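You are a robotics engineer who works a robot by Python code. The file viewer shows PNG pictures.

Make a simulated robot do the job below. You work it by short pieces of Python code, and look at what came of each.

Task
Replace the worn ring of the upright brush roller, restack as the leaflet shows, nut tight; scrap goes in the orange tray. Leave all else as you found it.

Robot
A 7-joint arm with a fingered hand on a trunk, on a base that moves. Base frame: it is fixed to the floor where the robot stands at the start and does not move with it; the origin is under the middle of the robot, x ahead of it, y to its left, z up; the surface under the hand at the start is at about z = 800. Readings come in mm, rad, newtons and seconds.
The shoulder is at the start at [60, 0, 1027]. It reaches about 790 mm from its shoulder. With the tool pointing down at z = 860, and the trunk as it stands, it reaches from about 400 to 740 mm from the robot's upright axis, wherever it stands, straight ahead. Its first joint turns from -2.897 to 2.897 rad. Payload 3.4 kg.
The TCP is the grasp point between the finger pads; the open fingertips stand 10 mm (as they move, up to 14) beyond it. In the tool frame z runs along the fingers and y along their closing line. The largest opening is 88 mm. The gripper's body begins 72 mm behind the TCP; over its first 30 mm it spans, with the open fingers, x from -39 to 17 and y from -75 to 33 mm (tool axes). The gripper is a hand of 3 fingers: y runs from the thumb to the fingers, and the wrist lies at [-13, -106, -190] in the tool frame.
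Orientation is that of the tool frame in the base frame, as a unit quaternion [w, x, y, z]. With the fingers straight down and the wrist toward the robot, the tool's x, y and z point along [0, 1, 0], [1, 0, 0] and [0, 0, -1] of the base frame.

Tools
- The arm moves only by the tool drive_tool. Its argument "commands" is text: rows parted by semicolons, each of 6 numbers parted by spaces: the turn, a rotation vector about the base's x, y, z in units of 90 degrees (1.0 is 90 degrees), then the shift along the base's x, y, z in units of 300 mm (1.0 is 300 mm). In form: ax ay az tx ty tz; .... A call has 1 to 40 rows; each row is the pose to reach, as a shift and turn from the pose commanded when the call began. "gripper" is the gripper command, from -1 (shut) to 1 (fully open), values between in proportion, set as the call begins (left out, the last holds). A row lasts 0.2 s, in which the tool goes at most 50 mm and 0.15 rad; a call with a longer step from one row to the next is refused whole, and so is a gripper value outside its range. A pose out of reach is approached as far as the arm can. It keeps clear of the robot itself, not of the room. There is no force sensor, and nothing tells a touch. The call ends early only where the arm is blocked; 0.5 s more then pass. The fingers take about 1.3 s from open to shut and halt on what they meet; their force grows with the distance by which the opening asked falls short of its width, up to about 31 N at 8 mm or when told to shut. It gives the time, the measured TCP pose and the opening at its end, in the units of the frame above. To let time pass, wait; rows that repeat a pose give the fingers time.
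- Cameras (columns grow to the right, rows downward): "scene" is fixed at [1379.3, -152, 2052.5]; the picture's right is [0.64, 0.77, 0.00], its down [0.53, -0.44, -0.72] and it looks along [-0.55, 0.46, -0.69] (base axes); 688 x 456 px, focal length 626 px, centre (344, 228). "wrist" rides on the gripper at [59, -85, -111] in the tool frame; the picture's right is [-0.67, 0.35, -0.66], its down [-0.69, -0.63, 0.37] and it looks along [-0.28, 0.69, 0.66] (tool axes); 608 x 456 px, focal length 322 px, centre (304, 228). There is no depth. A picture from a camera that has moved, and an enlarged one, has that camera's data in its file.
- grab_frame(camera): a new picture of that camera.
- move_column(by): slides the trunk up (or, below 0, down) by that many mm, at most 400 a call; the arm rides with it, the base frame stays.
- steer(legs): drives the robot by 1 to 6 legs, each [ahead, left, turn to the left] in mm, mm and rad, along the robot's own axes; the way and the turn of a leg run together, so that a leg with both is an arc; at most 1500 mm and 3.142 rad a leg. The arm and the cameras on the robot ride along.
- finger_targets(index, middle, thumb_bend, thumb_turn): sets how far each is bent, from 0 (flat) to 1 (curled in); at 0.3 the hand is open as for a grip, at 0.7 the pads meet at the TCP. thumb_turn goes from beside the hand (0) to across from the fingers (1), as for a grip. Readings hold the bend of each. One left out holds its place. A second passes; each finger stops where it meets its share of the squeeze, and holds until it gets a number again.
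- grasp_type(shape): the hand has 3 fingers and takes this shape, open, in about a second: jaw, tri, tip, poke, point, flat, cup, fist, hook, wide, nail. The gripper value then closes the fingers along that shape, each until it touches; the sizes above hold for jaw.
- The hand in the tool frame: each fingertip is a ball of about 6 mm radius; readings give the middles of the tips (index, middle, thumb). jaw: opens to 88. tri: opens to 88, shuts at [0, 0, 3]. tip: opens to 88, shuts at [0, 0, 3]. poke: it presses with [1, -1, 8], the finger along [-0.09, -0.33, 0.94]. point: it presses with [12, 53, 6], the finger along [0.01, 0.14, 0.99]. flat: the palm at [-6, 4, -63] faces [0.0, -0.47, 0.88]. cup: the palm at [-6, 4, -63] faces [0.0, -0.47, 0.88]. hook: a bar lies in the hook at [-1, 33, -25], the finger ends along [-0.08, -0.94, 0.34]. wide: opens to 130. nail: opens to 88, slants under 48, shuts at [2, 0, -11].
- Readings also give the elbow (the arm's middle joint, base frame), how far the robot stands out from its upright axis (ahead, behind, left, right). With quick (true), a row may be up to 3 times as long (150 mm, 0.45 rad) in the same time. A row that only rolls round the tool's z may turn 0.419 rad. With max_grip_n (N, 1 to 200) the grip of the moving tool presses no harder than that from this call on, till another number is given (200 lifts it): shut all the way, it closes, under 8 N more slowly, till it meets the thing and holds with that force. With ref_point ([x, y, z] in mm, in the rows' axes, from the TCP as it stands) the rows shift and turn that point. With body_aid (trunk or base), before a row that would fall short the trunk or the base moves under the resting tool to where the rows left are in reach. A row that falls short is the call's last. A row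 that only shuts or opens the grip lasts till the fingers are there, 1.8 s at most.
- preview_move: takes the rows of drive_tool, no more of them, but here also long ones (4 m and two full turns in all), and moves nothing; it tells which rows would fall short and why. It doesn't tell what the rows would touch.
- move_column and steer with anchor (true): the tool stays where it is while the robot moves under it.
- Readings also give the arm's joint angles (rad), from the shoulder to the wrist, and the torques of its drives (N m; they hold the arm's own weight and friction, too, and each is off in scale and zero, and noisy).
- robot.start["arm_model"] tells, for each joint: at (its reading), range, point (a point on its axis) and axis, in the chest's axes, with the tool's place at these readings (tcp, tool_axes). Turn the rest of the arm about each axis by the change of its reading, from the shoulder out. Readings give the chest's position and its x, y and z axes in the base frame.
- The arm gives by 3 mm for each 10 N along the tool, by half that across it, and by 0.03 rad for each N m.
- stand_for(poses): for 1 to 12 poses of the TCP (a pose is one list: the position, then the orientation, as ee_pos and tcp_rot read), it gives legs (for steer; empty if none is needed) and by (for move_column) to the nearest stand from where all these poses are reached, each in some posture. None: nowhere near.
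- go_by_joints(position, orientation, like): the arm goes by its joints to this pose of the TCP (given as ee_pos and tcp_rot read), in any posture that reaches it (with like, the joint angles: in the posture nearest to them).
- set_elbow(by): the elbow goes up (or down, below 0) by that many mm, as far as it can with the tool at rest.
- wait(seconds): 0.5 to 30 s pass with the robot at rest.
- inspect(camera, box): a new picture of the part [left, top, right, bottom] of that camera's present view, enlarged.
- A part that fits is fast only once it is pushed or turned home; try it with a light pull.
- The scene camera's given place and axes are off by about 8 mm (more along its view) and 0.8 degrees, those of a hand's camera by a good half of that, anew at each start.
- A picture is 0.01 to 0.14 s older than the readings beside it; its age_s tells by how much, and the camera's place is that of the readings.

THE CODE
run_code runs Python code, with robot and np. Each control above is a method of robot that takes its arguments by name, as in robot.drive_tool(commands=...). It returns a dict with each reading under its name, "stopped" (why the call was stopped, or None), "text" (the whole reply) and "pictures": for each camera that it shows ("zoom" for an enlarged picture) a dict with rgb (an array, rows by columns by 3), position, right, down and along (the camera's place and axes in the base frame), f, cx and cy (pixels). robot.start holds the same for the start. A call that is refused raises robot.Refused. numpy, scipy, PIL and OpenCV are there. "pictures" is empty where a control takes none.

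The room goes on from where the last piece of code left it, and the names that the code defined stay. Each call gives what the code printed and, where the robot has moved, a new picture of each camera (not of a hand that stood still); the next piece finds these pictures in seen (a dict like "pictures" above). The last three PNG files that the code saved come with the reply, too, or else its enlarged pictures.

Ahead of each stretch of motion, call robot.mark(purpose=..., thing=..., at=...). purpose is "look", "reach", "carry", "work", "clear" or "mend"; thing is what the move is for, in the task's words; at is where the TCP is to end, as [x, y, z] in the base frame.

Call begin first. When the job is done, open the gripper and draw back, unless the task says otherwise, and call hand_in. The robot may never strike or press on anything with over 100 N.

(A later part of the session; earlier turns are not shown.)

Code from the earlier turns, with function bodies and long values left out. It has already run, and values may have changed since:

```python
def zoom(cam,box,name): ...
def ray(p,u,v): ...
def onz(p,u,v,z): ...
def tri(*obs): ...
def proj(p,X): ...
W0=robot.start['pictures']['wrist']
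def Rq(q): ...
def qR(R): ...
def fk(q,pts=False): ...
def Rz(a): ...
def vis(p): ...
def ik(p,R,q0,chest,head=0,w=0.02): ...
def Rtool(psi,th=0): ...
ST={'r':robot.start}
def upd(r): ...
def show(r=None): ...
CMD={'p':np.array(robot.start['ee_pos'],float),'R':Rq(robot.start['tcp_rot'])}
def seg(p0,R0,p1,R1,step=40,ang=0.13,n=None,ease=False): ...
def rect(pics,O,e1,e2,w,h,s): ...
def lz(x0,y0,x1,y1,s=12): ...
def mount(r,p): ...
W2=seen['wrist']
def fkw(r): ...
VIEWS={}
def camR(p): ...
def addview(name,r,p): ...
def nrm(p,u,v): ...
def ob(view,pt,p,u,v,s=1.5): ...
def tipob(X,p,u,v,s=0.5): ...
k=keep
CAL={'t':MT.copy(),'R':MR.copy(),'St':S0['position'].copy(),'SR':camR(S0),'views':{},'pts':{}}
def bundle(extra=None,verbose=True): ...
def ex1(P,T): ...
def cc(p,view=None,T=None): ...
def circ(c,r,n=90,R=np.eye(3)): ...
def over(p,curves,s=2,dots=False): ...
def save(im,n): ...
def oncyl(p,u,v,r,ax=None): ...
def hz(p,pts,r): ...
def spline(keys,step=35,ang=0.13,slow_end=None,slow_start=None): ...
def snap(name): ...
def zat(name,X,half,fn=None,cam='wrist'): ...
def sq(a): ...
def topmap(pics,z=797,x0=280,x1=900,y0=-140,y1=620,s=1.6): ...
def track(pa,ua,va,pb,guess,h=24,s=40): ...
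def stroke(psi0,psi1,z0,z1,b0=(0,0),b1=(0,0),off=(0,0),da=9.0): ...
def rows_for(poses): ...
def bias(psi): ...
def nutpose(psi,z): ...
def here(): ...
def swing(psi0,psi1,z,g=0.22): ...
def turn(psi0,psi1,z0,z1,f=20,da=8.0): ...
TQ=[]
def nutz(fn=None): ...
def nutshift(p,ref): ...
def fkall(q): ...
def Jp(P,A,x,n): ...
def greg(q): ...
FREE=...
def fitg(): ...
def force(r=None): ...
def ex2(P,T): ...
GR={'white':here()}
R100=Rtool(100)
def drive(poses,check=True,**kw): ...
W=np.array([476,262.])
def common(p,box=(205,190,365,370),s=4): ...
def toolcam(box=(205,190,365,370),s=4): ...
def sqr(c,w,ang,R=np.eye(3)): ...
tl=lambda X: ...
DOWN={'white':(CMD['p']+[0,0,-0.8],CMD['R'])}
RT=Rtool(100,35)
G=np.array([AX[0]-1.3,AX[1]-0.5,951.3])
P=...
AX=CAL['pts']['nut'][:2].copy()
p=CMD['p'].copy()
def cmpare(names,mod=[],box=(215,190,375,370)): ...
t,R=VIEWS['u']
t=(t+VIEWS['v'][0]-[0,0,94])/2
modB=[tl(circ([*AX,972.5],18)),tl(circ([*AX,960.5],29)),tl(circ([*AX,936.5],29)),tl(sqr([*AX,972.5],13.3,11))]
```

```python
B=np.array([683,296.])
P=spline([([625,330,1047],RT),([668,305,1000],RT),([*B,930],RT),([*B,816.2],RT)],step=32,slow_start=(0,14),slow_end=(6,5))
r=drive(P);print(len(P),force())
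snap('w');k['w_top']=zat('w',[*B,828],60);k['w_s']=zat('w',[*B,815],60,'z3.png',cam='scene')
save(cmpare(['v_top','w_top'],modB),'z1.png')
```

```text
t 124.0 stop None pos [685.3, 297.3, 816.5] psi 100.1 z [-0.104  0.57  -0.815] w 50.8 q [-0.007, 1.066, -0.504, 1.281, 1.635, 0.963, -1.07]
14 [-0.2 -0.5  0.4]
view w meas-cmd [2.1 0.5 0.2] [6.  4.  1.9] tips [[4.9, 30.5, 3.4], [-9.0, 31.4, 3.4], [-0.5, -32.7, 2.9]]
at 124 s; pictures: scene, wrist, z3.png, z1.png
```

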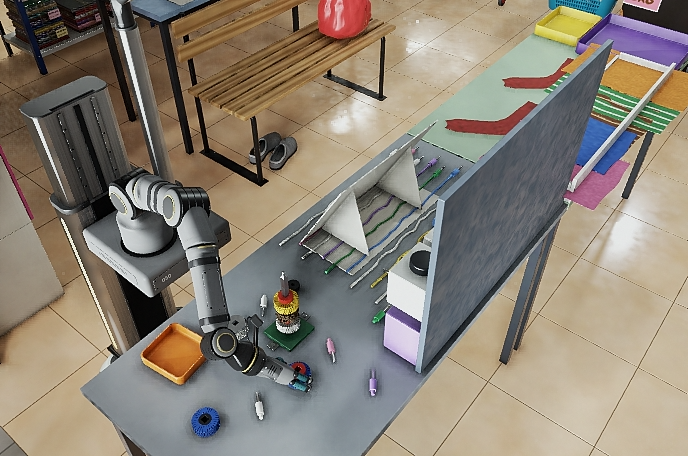

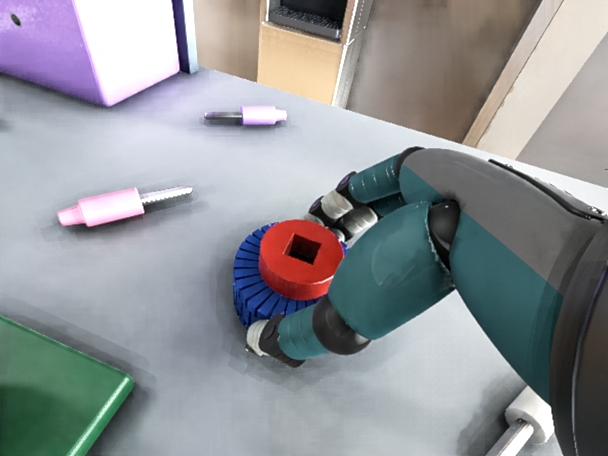

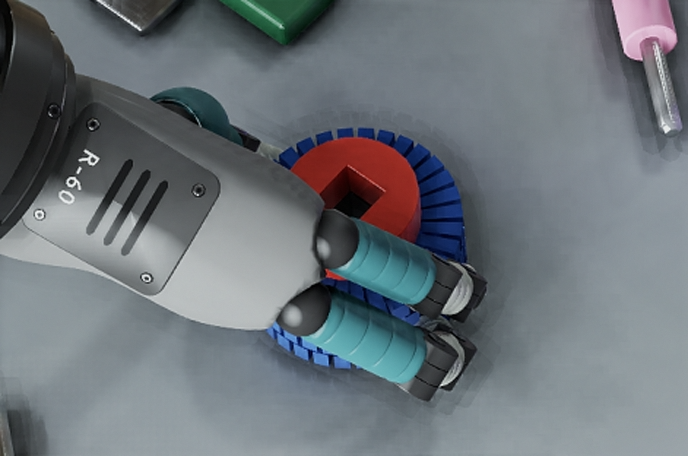

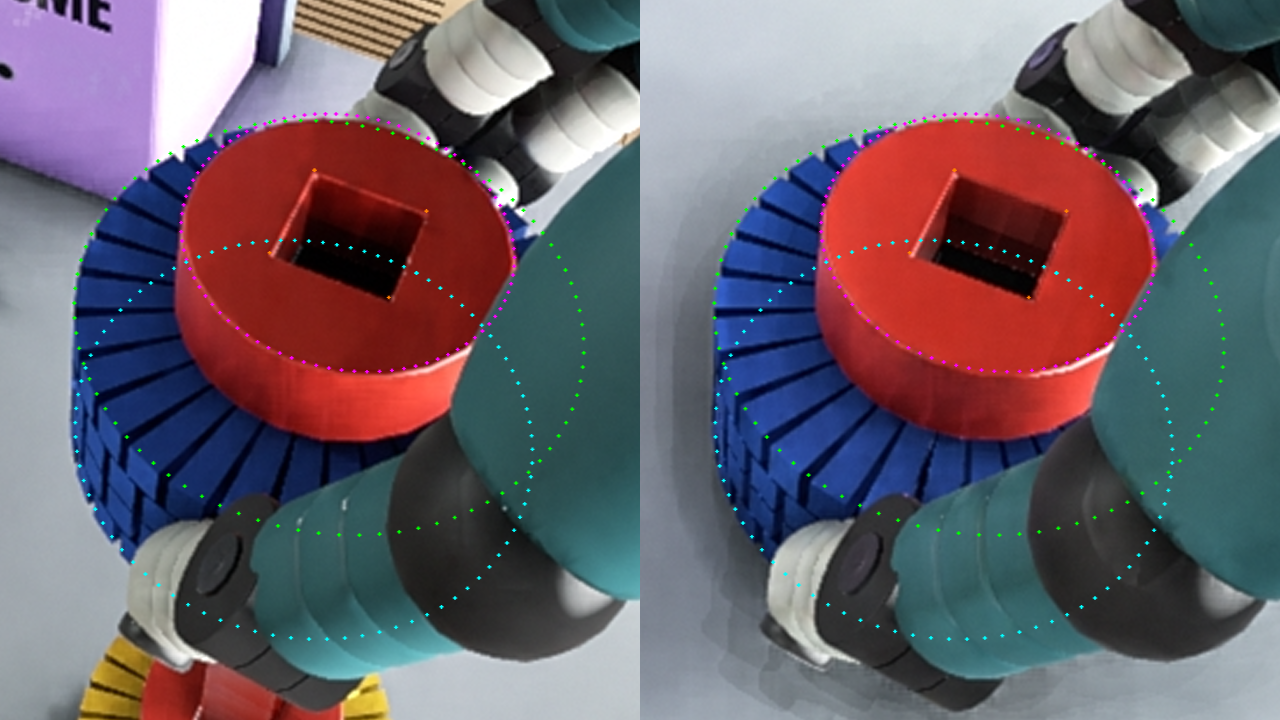

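```python
r=drive([(CMD['p']+[0,0,-1.2],RT)]);print(force())
DOWN['blue']=here();p=CMD['p'].copy()
robot.mark(purpose='clear',thing='blue ring and spacer',at=[685,280,865])
r=drive([here(),(p+[0,-2,10],RT),(p+[1,-16,46],RT)],gripper=0.82);FREE.append(TQ[-1][:2])
snap('x');k['x_top']=zat('x',[*B,828],55,'z1.png')
robot.mark(purpose='reach',thing='yellow ring',at=[562,360,917])
G=GR['blue'][0]+[0,0,-36]
P=spline([([665,272,905],RT),([600,275,950],RT),([568,305,948],RT),(G+[3,-20,10],RT),(G,RT)],step=36,slow_end=(10,10))
r=drive(P);FREE.append(TQ[-1][:2])
snap('y');k['y_top']=zat('y',[*AX,940],65,'z2.png');k['y_s']=zat('y',[*AX,960],85,'z3.png',cam='scene')
t,R=VIEWS['y'];save(over(k['y_top'],[circ([*AX,936.5],18),circ([*AX,924.5],29),circ([*AX,900.5],29),sqr([*AX,998.5],12,11)],dots=True),'z2.png')
```

```text
t 124.4 stop None pos [685.6, 297.3, 816.4] psi 100.1 z [-0.104  0.57  -0.815] w 50.8 q [-0.007, 1.068, -0.504, 1.279, 1.635, 0.963, -1.07]
[-0.8 -0.8  1. ]
t 126.7 stop None pos [685.1, 280.0, 861.1] psi 100.1 z [-0.104  0.57  -0.815] w 79.8 q [-0.016, 1.0, -0.578, 1.276, 1.583, 1.033, -0.988]
view x meas-cmd [ 2.8  0.9 -0.3] [6.1 3.3 1.4] tips [[5.9, 45.9, 2.6], [-8.3, 45.5, 4.1], [-0.3, -47.0, 2.0]]
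t 129.0 stop None pos [561.4, 360.1, 918.1] psi 100.1 z [-0.104  0.57  -0.815] w 79.8 q [-0.36, 0.426, -0.618, 1.991, 1.555, 0.805, -1.129]
view y meas-cmd [2.3 1.8 1.2] [6.3 3.4 1.9] tips [[5.9, 45.9, 2.6], [-8.3, 45.5, 4.1], [-0.3, -47.0, 2.0]]
at 129 s; pictures: scene, wrist, z1.png, z3.png, z2.png
```

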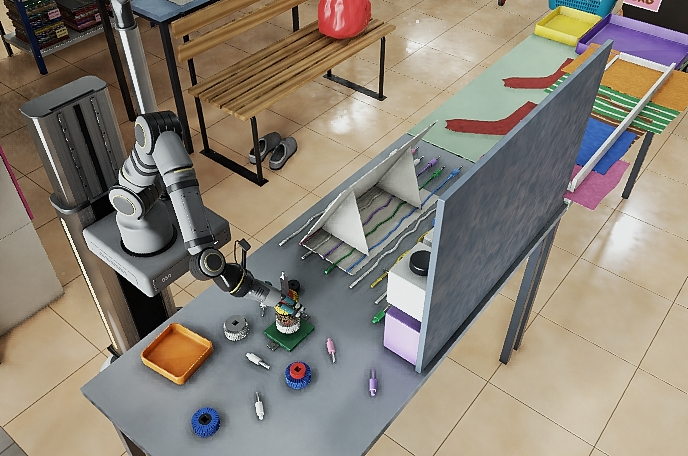

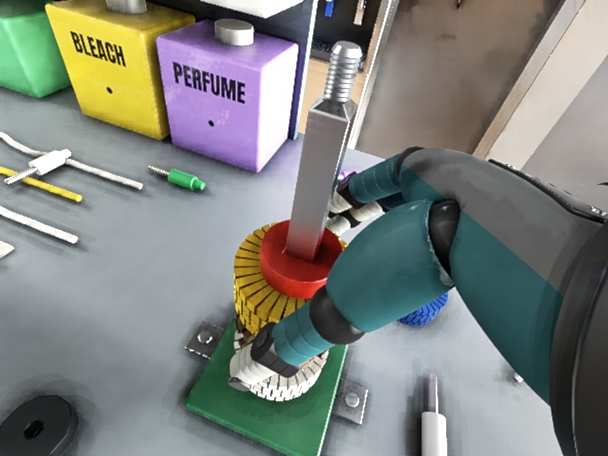

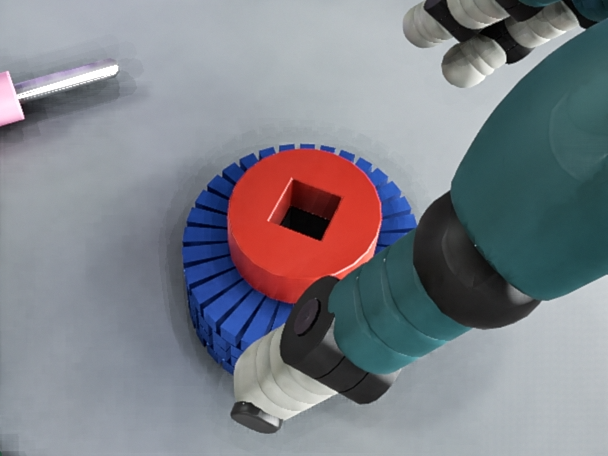

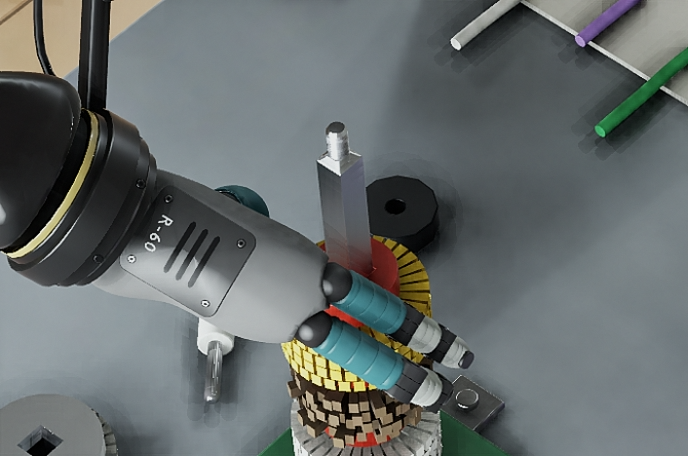

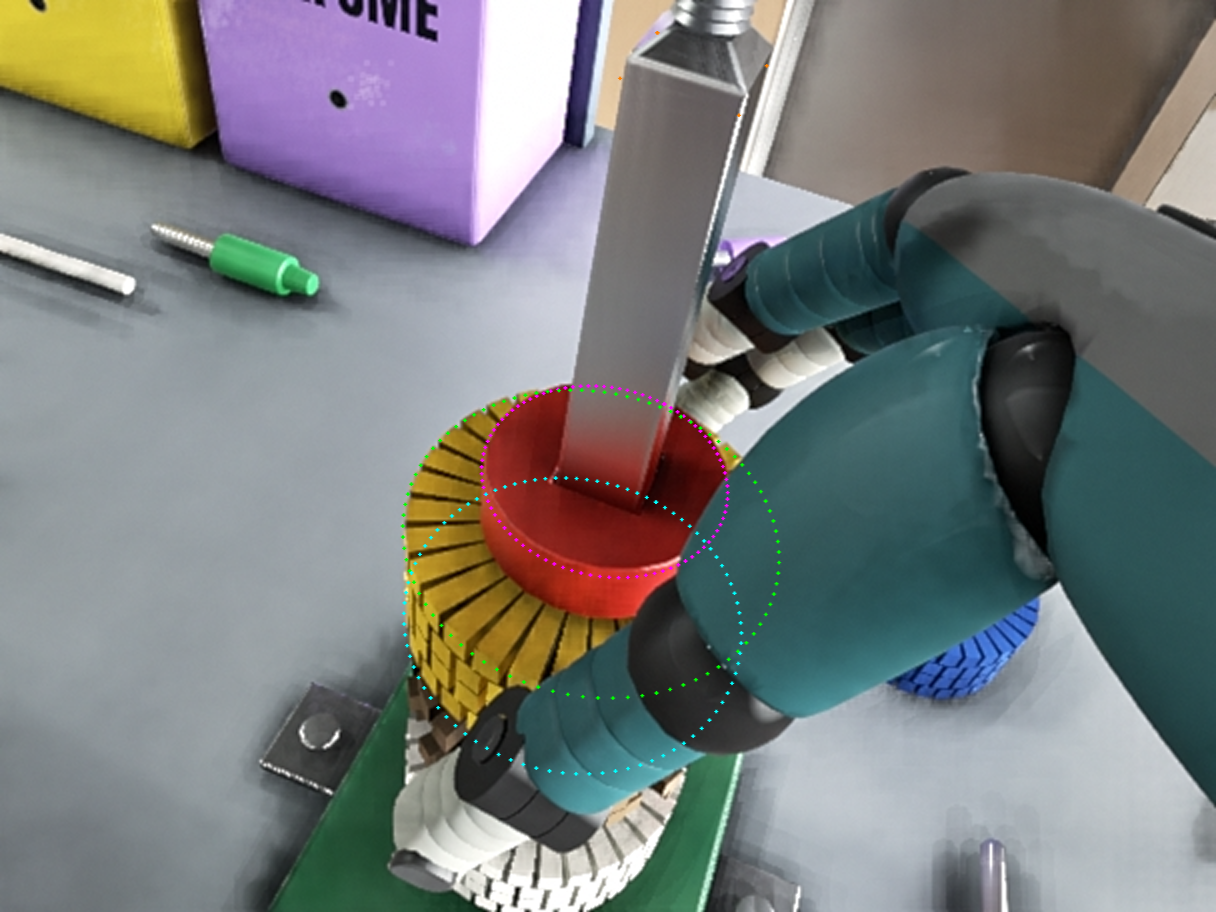

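```python
Y=np.array([586,167.])
robot.mark(purpose='carry',thing='yellow ring and spacer',at=[588,168,817])
GR['yellow']=here();p=CMD['p'].copy()
r=drive([here()],gripper=-1,max_grip_n=12)
snap('z');k['z_top']=zat('z',[*AX,930],60);print(force())
assert 45<r['grip_width']<58
r=drive(spline([(p+[0,0,130],RT)],step=20,slow_start=(6,7)));FREE.append(TQ[-1][:2])
snap('a1');k['a1_top']=zat('a1',[*AX,1055],60);print(force())
save(cmpare(['z_top','a1_top'],modB),'z1.png')
```

```text
t 130.8 stop None pos [561.1, 360.0, 918.0] psi 100.1 z [-0.104  0.57  -0.815] w 51.7 q [-0.36, 0.426, -0.616, 1.991, 1.555, 0.805, -1.131]
view z meas-cmd [2.1 1.7 1.1] [6.3 3.5 2.1] tips [[4.9, 31.6, 3.0], [-10.3, 32.5, 2.8], [-0.1, -32.1, 2.6]]
[-0.7 -0.7 -0.3]
t 132.9 stop None pos [561.3, 357.6, 1048.8] psi 100.1 z [-0.104  0.57  -0.815] w 51.4 q [-0.454, 0.168, -0.702, 1.824, 1.065, 0.857, -0.602]
view a1 meas-cmd [ 2.5 -0.1  1.2] [5.8 3.7 1.7] tips [[4.9, 31.6, 3.0], [-10.3, 32.5, 2.8], [-0.1, -32.1, 2.6]]
[-0.3 -0.4 -0.7]
at 133 s; pictures: scene, wrist, z1.png
```

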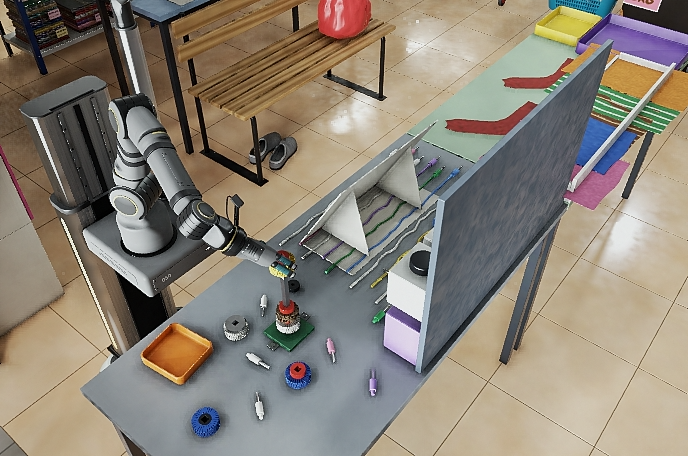

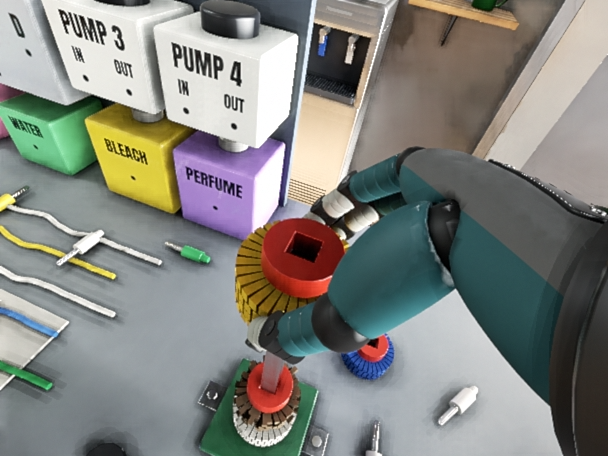

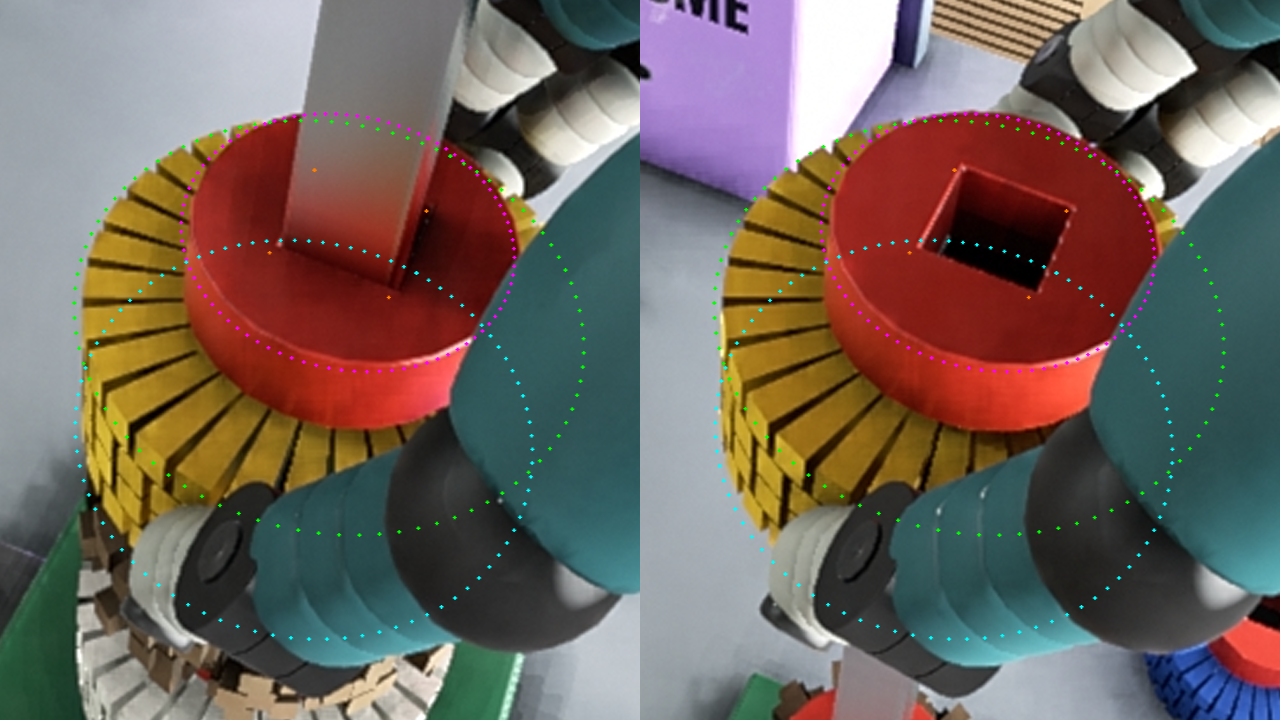

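```python
P=spline([([563,310,1045],RT),([575,230,985],RT),([*Y,900],RT),([*Y,814.8],RT)],step=34,slow_start=(0,14),slow_end=(6,5))
r=drive(P);print(len(P),force())
snap('a2');k['a2_top']=zat('a2',[*Y,828],60);k['a2_s']=zat('a2',[*AX,875],50,'z3.png',cam='scene')
save(cmpare(['a1_top','a2_top'],modB),'z1.png')
```

```text
t 136.2 stop None pos [588.7, 168.0, 816.3] psi 100.1 z [-0.104  0.57  -0.815] w 51.2 q [0.19, 0.937, -0.586, 1.607, 1.606, 1.194, -1.396]
14 [ 1.  -0.4  3.1]
view a2 meas-cmd [3.  0.4 1. ] [6.  2.8 1. ] tips [[4.9, 31.6, 3.0], [-9.2, 32.7, 4.1], [-0.1, -32.1, 2.6]]
at 136 s; pictures: scene, wrist, z3.png, z1.png
```

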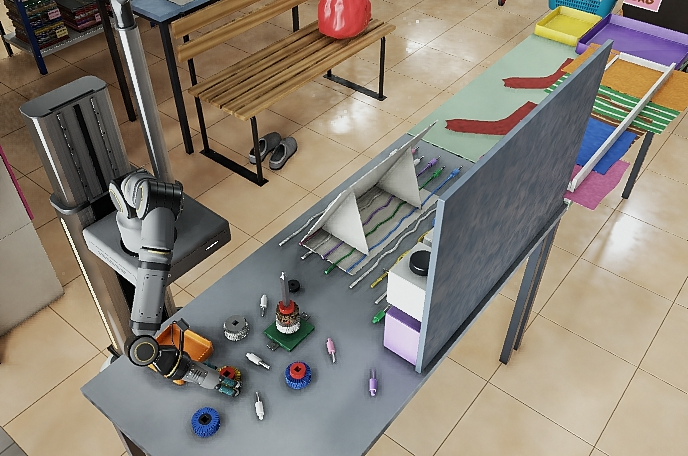

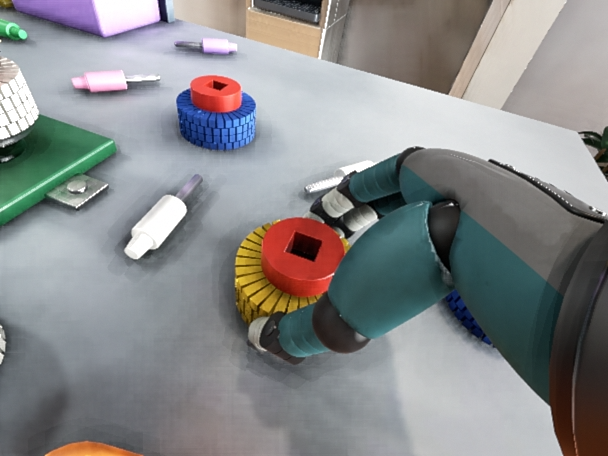

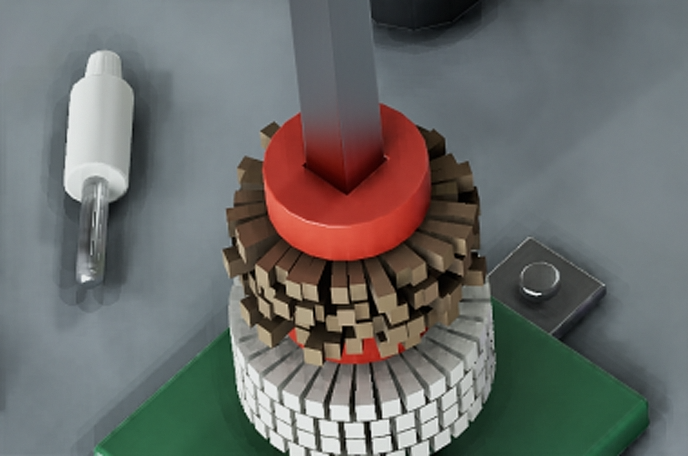

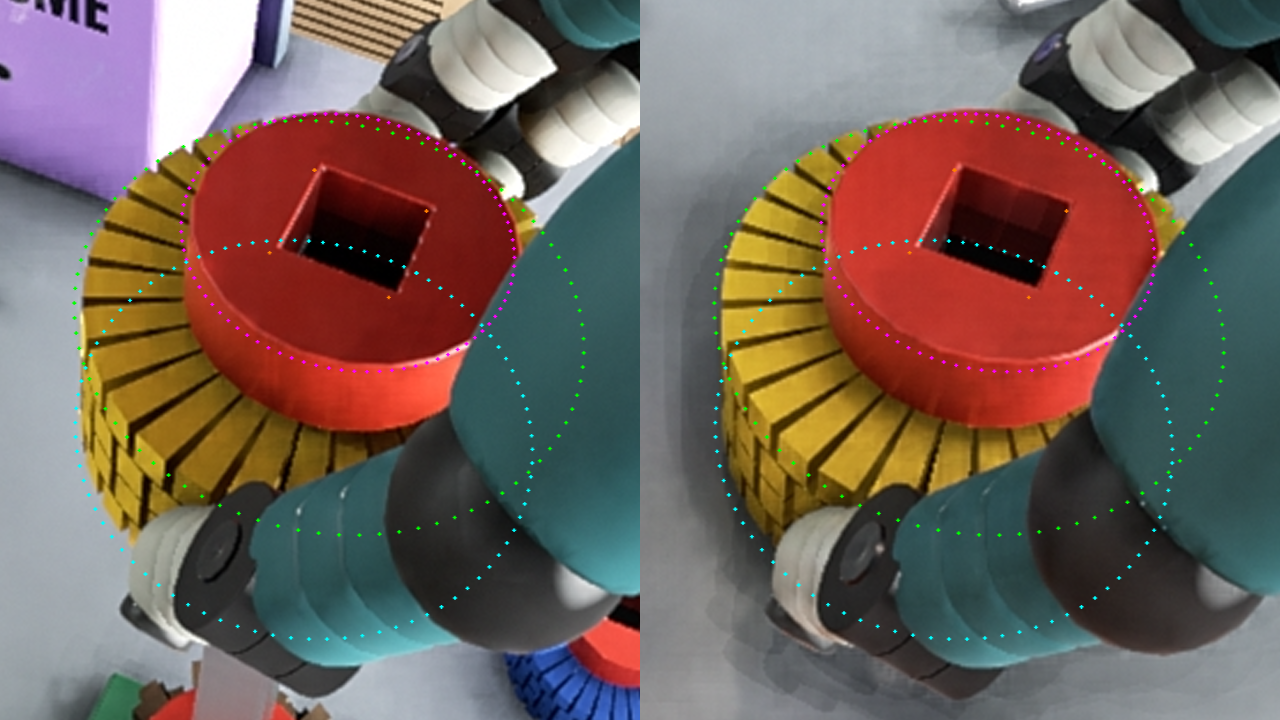

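```python
DOWN['yellow']=here();p=CMD['p'].copy()
robot.mark(purpose='clear',thing='yellow ring and spacer',at=[588,160,865])
r=drive([here(),(p+[0,-1,10],RT),(p+[0,-6,46],RT)],gripper=0.82);FREE.append(TQ[-1][:2])
snap('a3');k['a3_top']=zat('a3',[*Y,828],55,'z1.png')
robot.mark(purpose='reach',thing='worn ring',at=[562,360,881])
G=GR['blue'][0]+[0.3,0,-72]
P=spline([([583,190,895],RT),([570,295,915],RT),(G+[3,-20,10],RT),(G,RT)],step=36,slow_end=(10,10))
r=drive(P);FREE.append(TQ[-1][:2])
snap('a4');k['a4_top']=zat('a4',[*AX,895],60,'z2.png');k['a4_s']=zat('a4',[*AX,900],85,'z3.png',cam='scene')
save(over(k['a4_top'],[circ([*AX,900.5],18),circ([*AX,888.5],29),circ([*AX,864.5],29),sqr([*AX,998.5],12,11)],dots=True),'z2.png')
```

```text
t 138.3 stop None pos [589.2, 161.1, 861.1] psi 100.1 z [-0.104  0.57  -0.815] w 79.8 q [0.155, 0.84, -0.653, 1.62, 1.538, 1.236, -1.309]
view a3 meas-cmd [2.4 0.4 0. ] [6.6 4.3 1.8] tips [[6.7, 45.8, 2.5], [-8.6, 46.0, 2.5], [0.0, -47.0, 2.0]]
t 140.5 stop None pos [561.5, 358.5, 881.4] psi 100.1 z [-0.104  0.57  -0.815] w 79.8 q [-0.305, 0.52, -0.56, 1.998, 1.681, 0.815, -1.265]
view a4 meas-cmd [1.8 0.6 0.1] [5.8 4.  1.4] tips [[6.7, 45.8, 2.5], [-8.6, 46.0, 2.5], [0.0, -47.0, 2.0]]
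at 140 s; pictures: scene, wrist, z1.png, z3.png, z2.png
```

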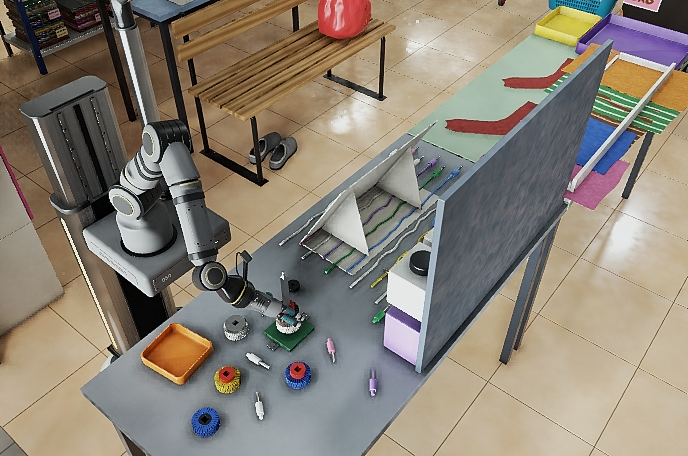

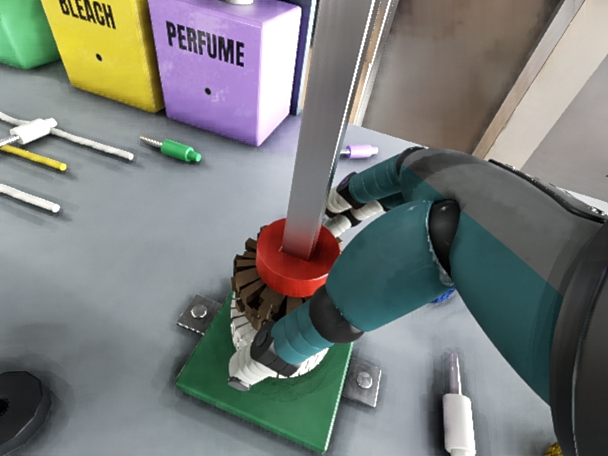

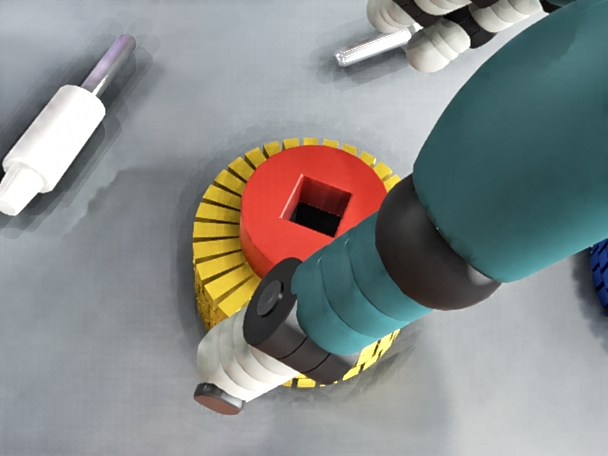

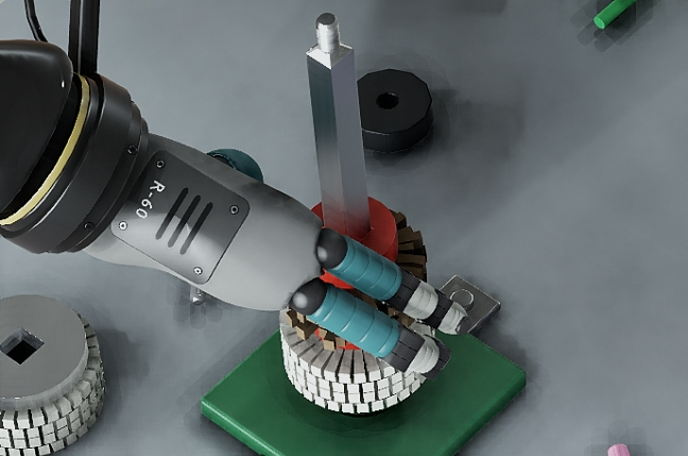

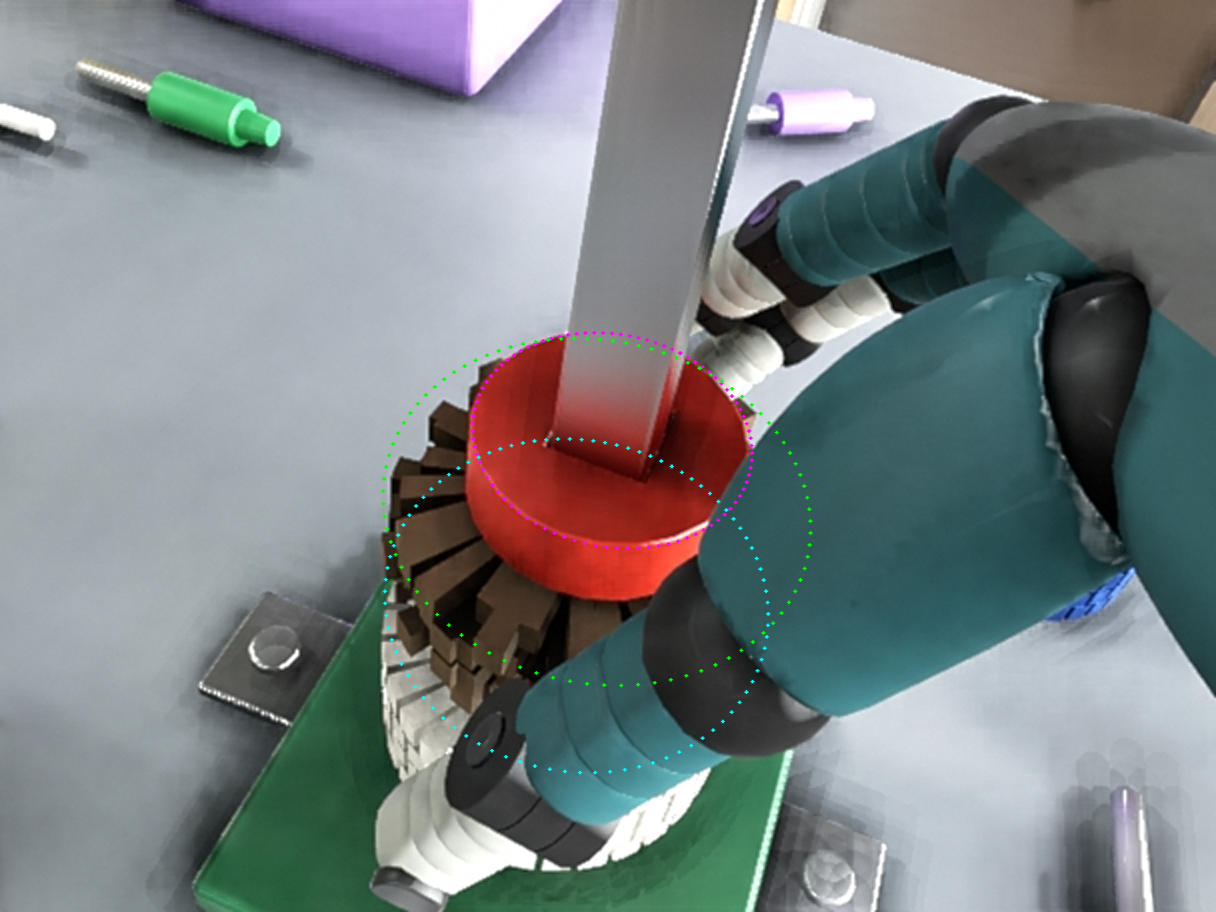

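```python
robot.mark(purpose='carry',thing='worn ring',at=[452,118,820])
r=drive([(CMD['p']+[0,0.6,0],RT)],check=False)
GR['worn']=here();p=CMD['p'].copy()
r=drive([here()],gripper=-1,max_grip_n=12)
snap('a5');k['a5_top']=zat('a5',[*AX,895],60);print(force())
assert 38<r['grip_width']<58
r=drive(spline([(p+[0,0,166],RT)],step=22,slow_start=(6,7)));FREE.append(TQ[-1][:2])
snap('a6');k['a6_top']=zat('a6',[*AX,1055],60);print(force())
save(cmpare(['a5_top','a6_top'],modB),'z1.png')
k['tray_s']=zat('a6',[450,115,815],90,cam='scene')
ims=[]
for z in (803,830):
    ims.append(np.hstack([topmap([p_],z=z,x0=350,x1=550,y0=10,y1=220,s=2.4) for p_ in (k['tray_s'],cc(W0,'0'),cc(W2,'c'),cc(k['q'],'q'))]))
save(np.vstack(ims),'z2.png')
```

```text
t 140.8 stop None pos [561.2, 358.8, 881.1] psi 100.1 z [-0.104  0.57  -0.815] w 79.8 q [-0.305, 0.52, -0.56, 2.0, 1.682, 0.815, -1.269]
t 142.8 stop None pos [561.2, 359.6, 881.8] psi 100.1 z [-0.102  0.57  -0.815] w 51.6 q [-0.305, 0.52, -0.56, 2.0, 1.684, 0.813, -1.269]
view a5 meas-cmd [1.7 0.6 0.4] [6.6 1.8 0.9] tips [[5.0, 32.3, 2.5], [-8.0, 31.6, 3.0], [-0.1, -32.4, 1.9]]
[ 0.4 -0.6  0.5]
t 145.1 stop None pos [562.3, 359.1, 1047.4] psi 100.1 z [-0.104  0.57  -0.815] w 51.3 q [-0.426, 0.166, -0.672, 1.827, 1.063, 0.85, -0.606]
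view a6 meas-cmd [ 2.3 -0.3  0.3] [6.2 3.9 1.8] tips [[5.0, 32.3, 2.5], [-8.0, 31.6, 3.0], [-0.1, -32.4, 1.9]]
[ 0.5 -0.2 -1.2]
at 145 s; pictures: scene, wrist, z1.png
```

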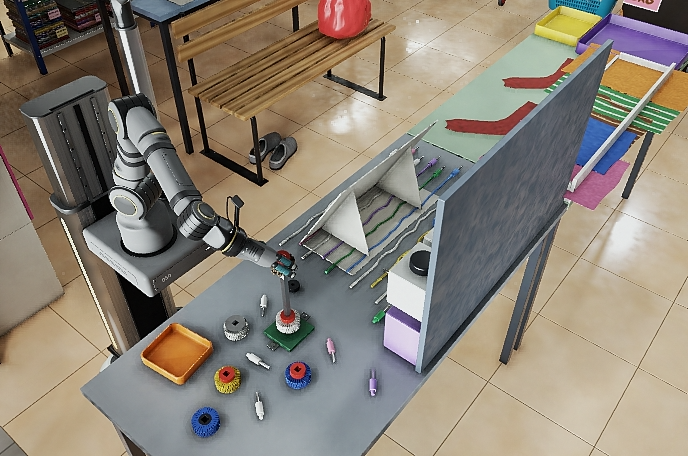

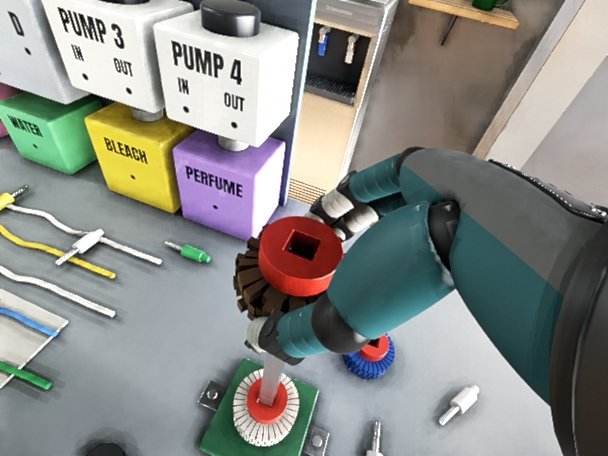

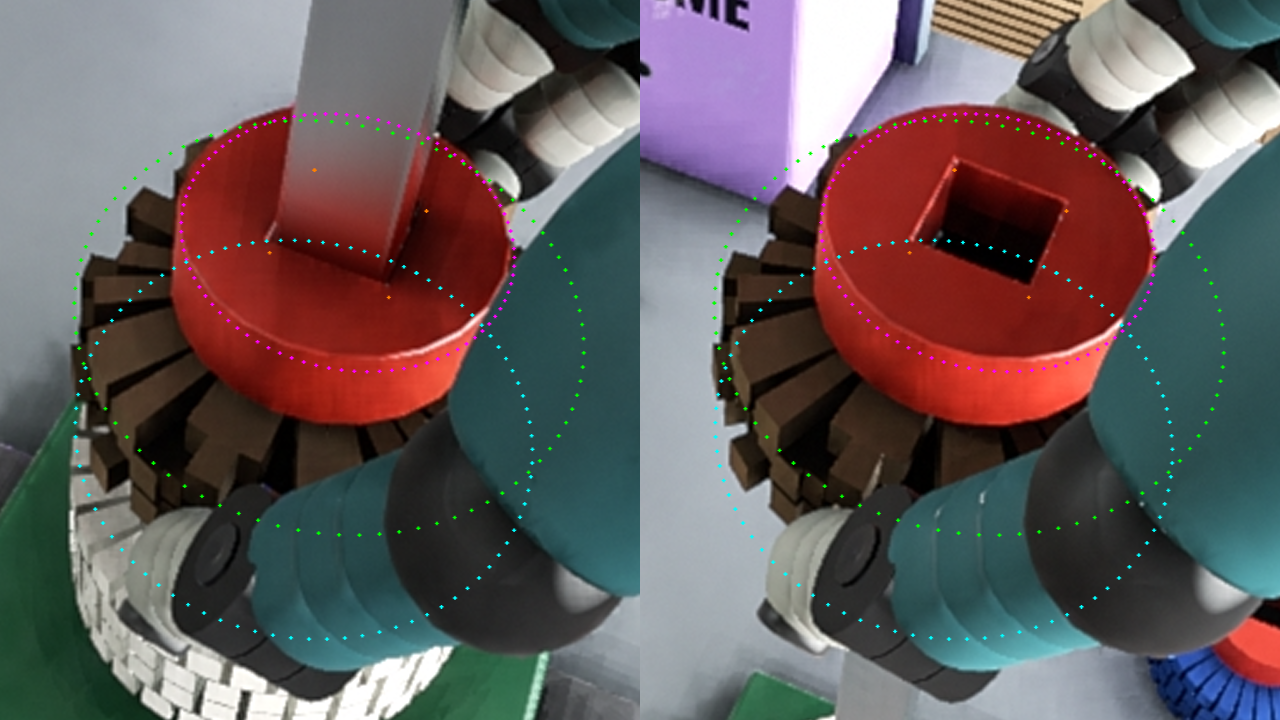

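View /workdir/runs/start0/z2.png

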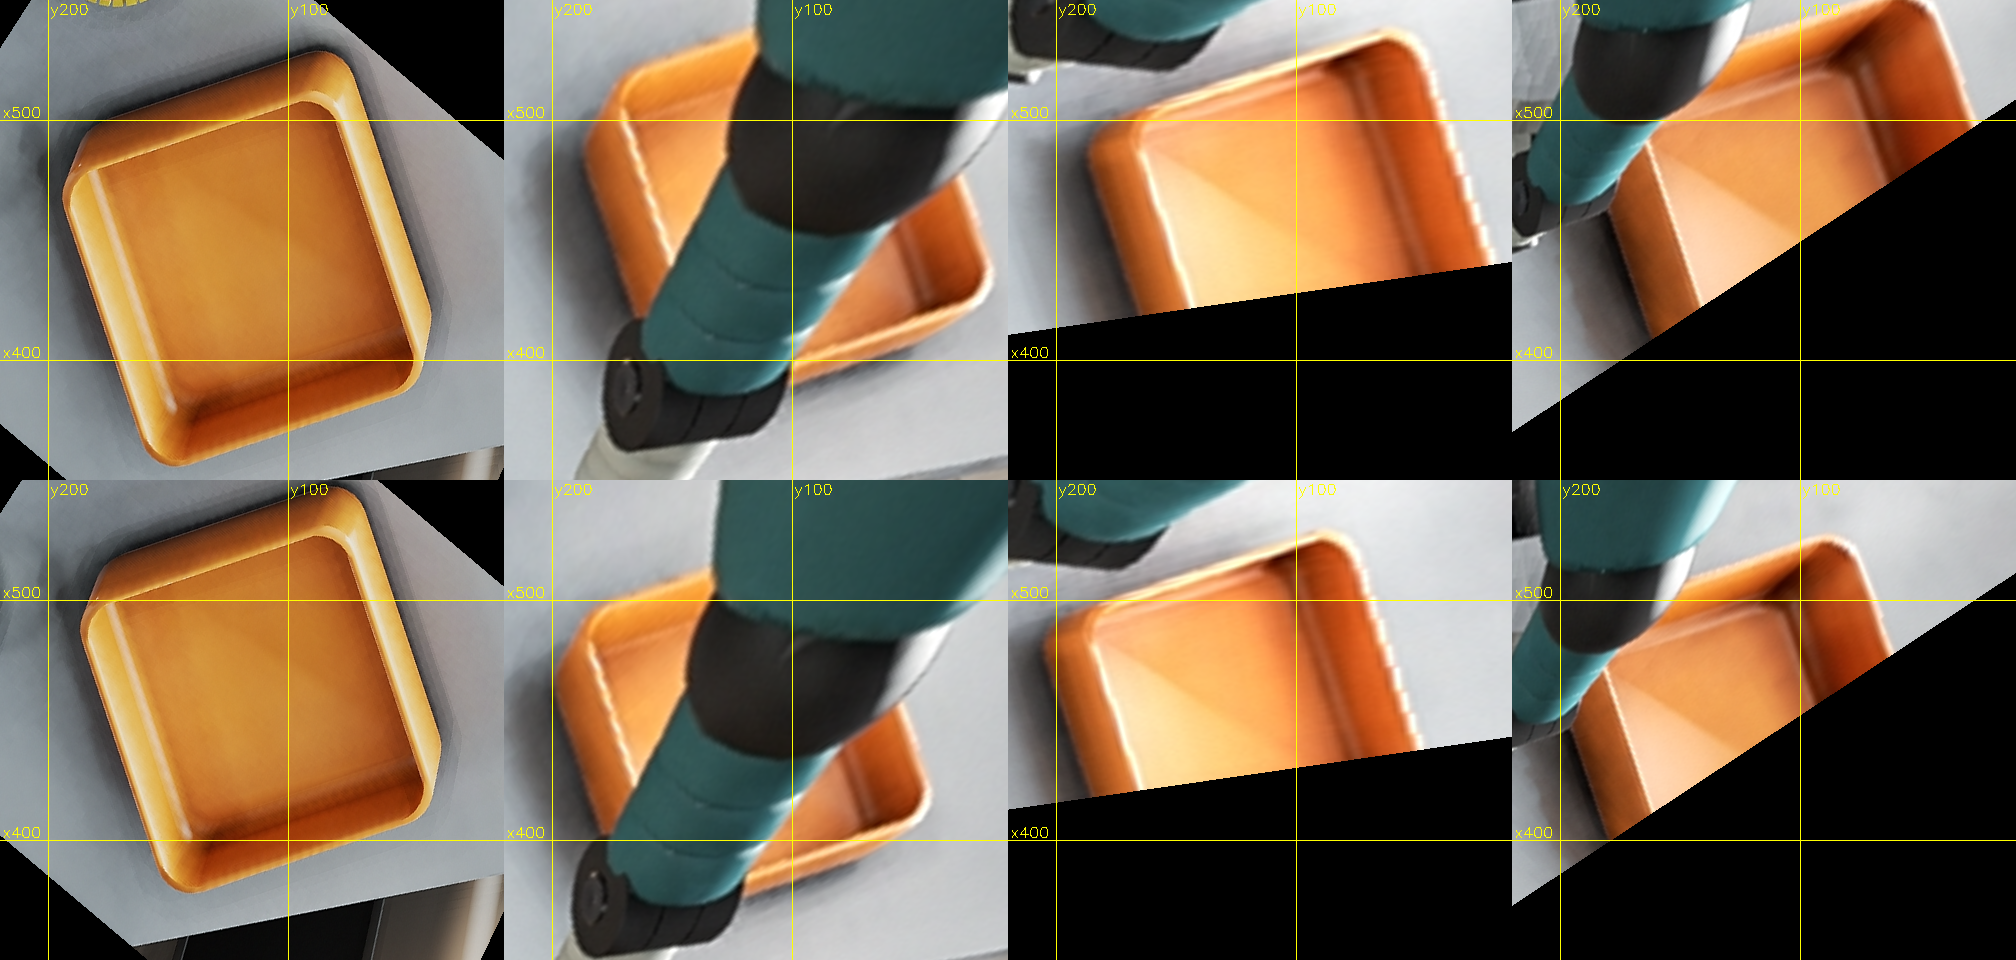

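```python
TR=np.array([450,118.])
P=spline([([555,310,1045],RT),([500,200,985],RT),([*TR,900],RT),([*TR,817.8],RT)],step=34,slow_start=(0,14),slow_end=(8,5))
r=drive(P);print(len(P),force())
snap('a7');k['a7_top']=zat('a7',[*TR,828],60);k['a7_s']=zat('a7',[*TR,825],85,'z3.png',cam='scene')
save(cmpare(['a6_top','a7_top'],modB),'z1.png')
```

```text
t 148.6 stop None pos [452.2, 117.3, 819.8] psi 100.1 z [-0.102  0.572 -0.814] w 50.8 q [0.284, 0.768, -0.721, 2.025, 1.504, 1.342, -1.742]
16 [ 0.  -0.9  5. ]
view a7 meas-cmd [2.6 0.3 1.5] [8.4 0.9 1. ] tips [[4.4, 32.0, 2.4], [-8.0, 31.6, 3.0], [0.6, -32.5, 2.1]]
at 149 s; pictures: scene, wrist, z3.png, z1.png
```

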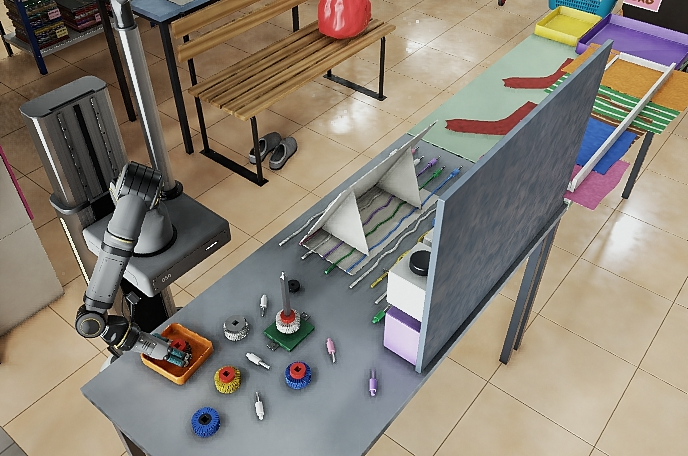

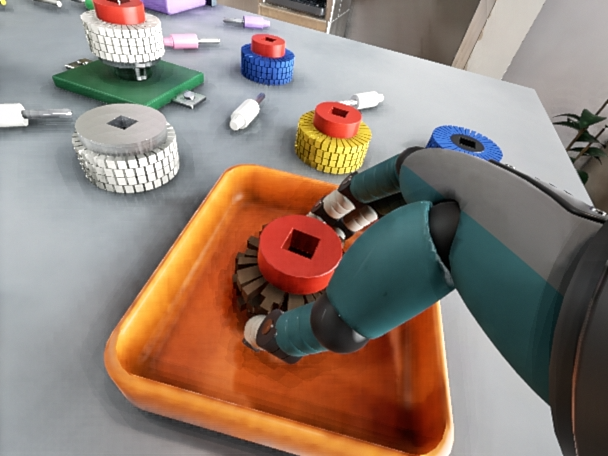

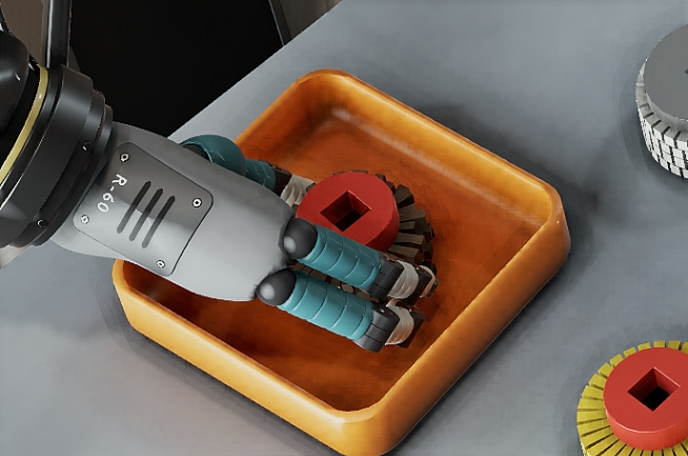

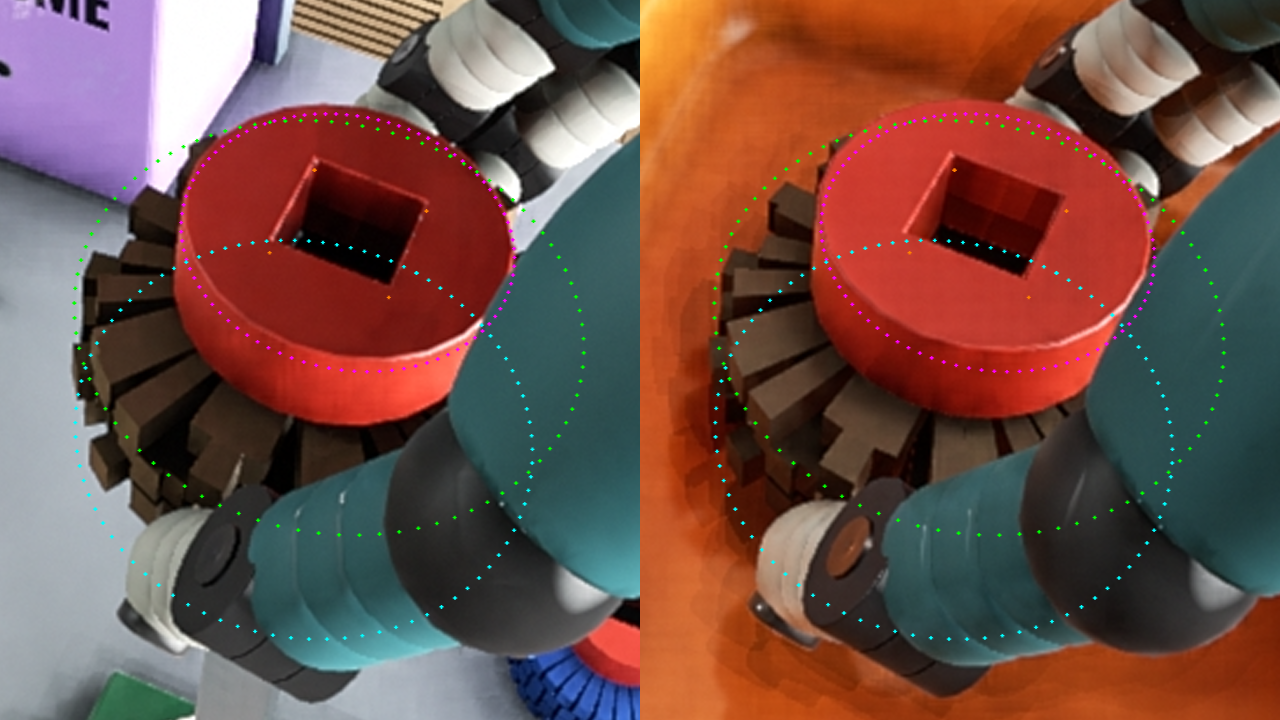

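```python
k['a7_new']=zat('a7',CAL['pts']['new'],32,'z1.png')
k['a7_W']=zat('a7',[477.5,261.5,825],36);k['a7_Y']=zat('a7',[589,167.5,830],36);k['a7_B']=zat('a7',[685,296.5,830],36)
p=CMD['p'].copy()
robot.mark(purpose='clear',thing='worn ring',at=[452,118,860])
r=drive([here(),(p+[0,0,10],Rtool(100,33)),(p+[0,0,26],Rtool(100,27)),(p+[0,0,38],Rtool(100,19))],gripper=0.6)
robot.mark(purpose='reach',thing='spacer',at=[452,118,840])
r=drive([(p+[0.3,0.5,42],Rtool(100,11)),(p+[0.5,1,40],Rtool(100,4)),(p+[0.5,1,34],R100),(p+[0.5,1,28],R100)],gripper=0.2);FREE.append(TQ[-1][:2])
snap('a8');k['a8_top']=zat('a8',[*TR,835],42,'z2.png');k['a8_s']=zat('a8',[*TR,835],50,'z3.png',cam='scene')
```

```text
t 150.8 stop None pos [450.1, 118.9, 855.7] psi 99.8 z [-0.057  0.327 -0.943] w 69.9 q [0.042, 0.466, -0.871, 2.208, 1.417, 1.031, -1.772]
t 152.0 stop None pos [452.9, 118.9, 847.0] psi 99.8 z [-0.003  0.005 -1.   ] w 52.4 q [-0.192, 0.293, -0.922, 2.377, 1.566, 0.602, -2.025]
view a8 meas-cmd [ 3.1 -0.5  0.9] [ 6.1  3.8 -3.2] tips [[5.0, 31.7, 2.8], [-9.6, 33.3, 3.5], [0.0, -33.1, 2.8]]
at 152 s; pictures: scene, wrist, z1.png, z2.png, z3.png
```

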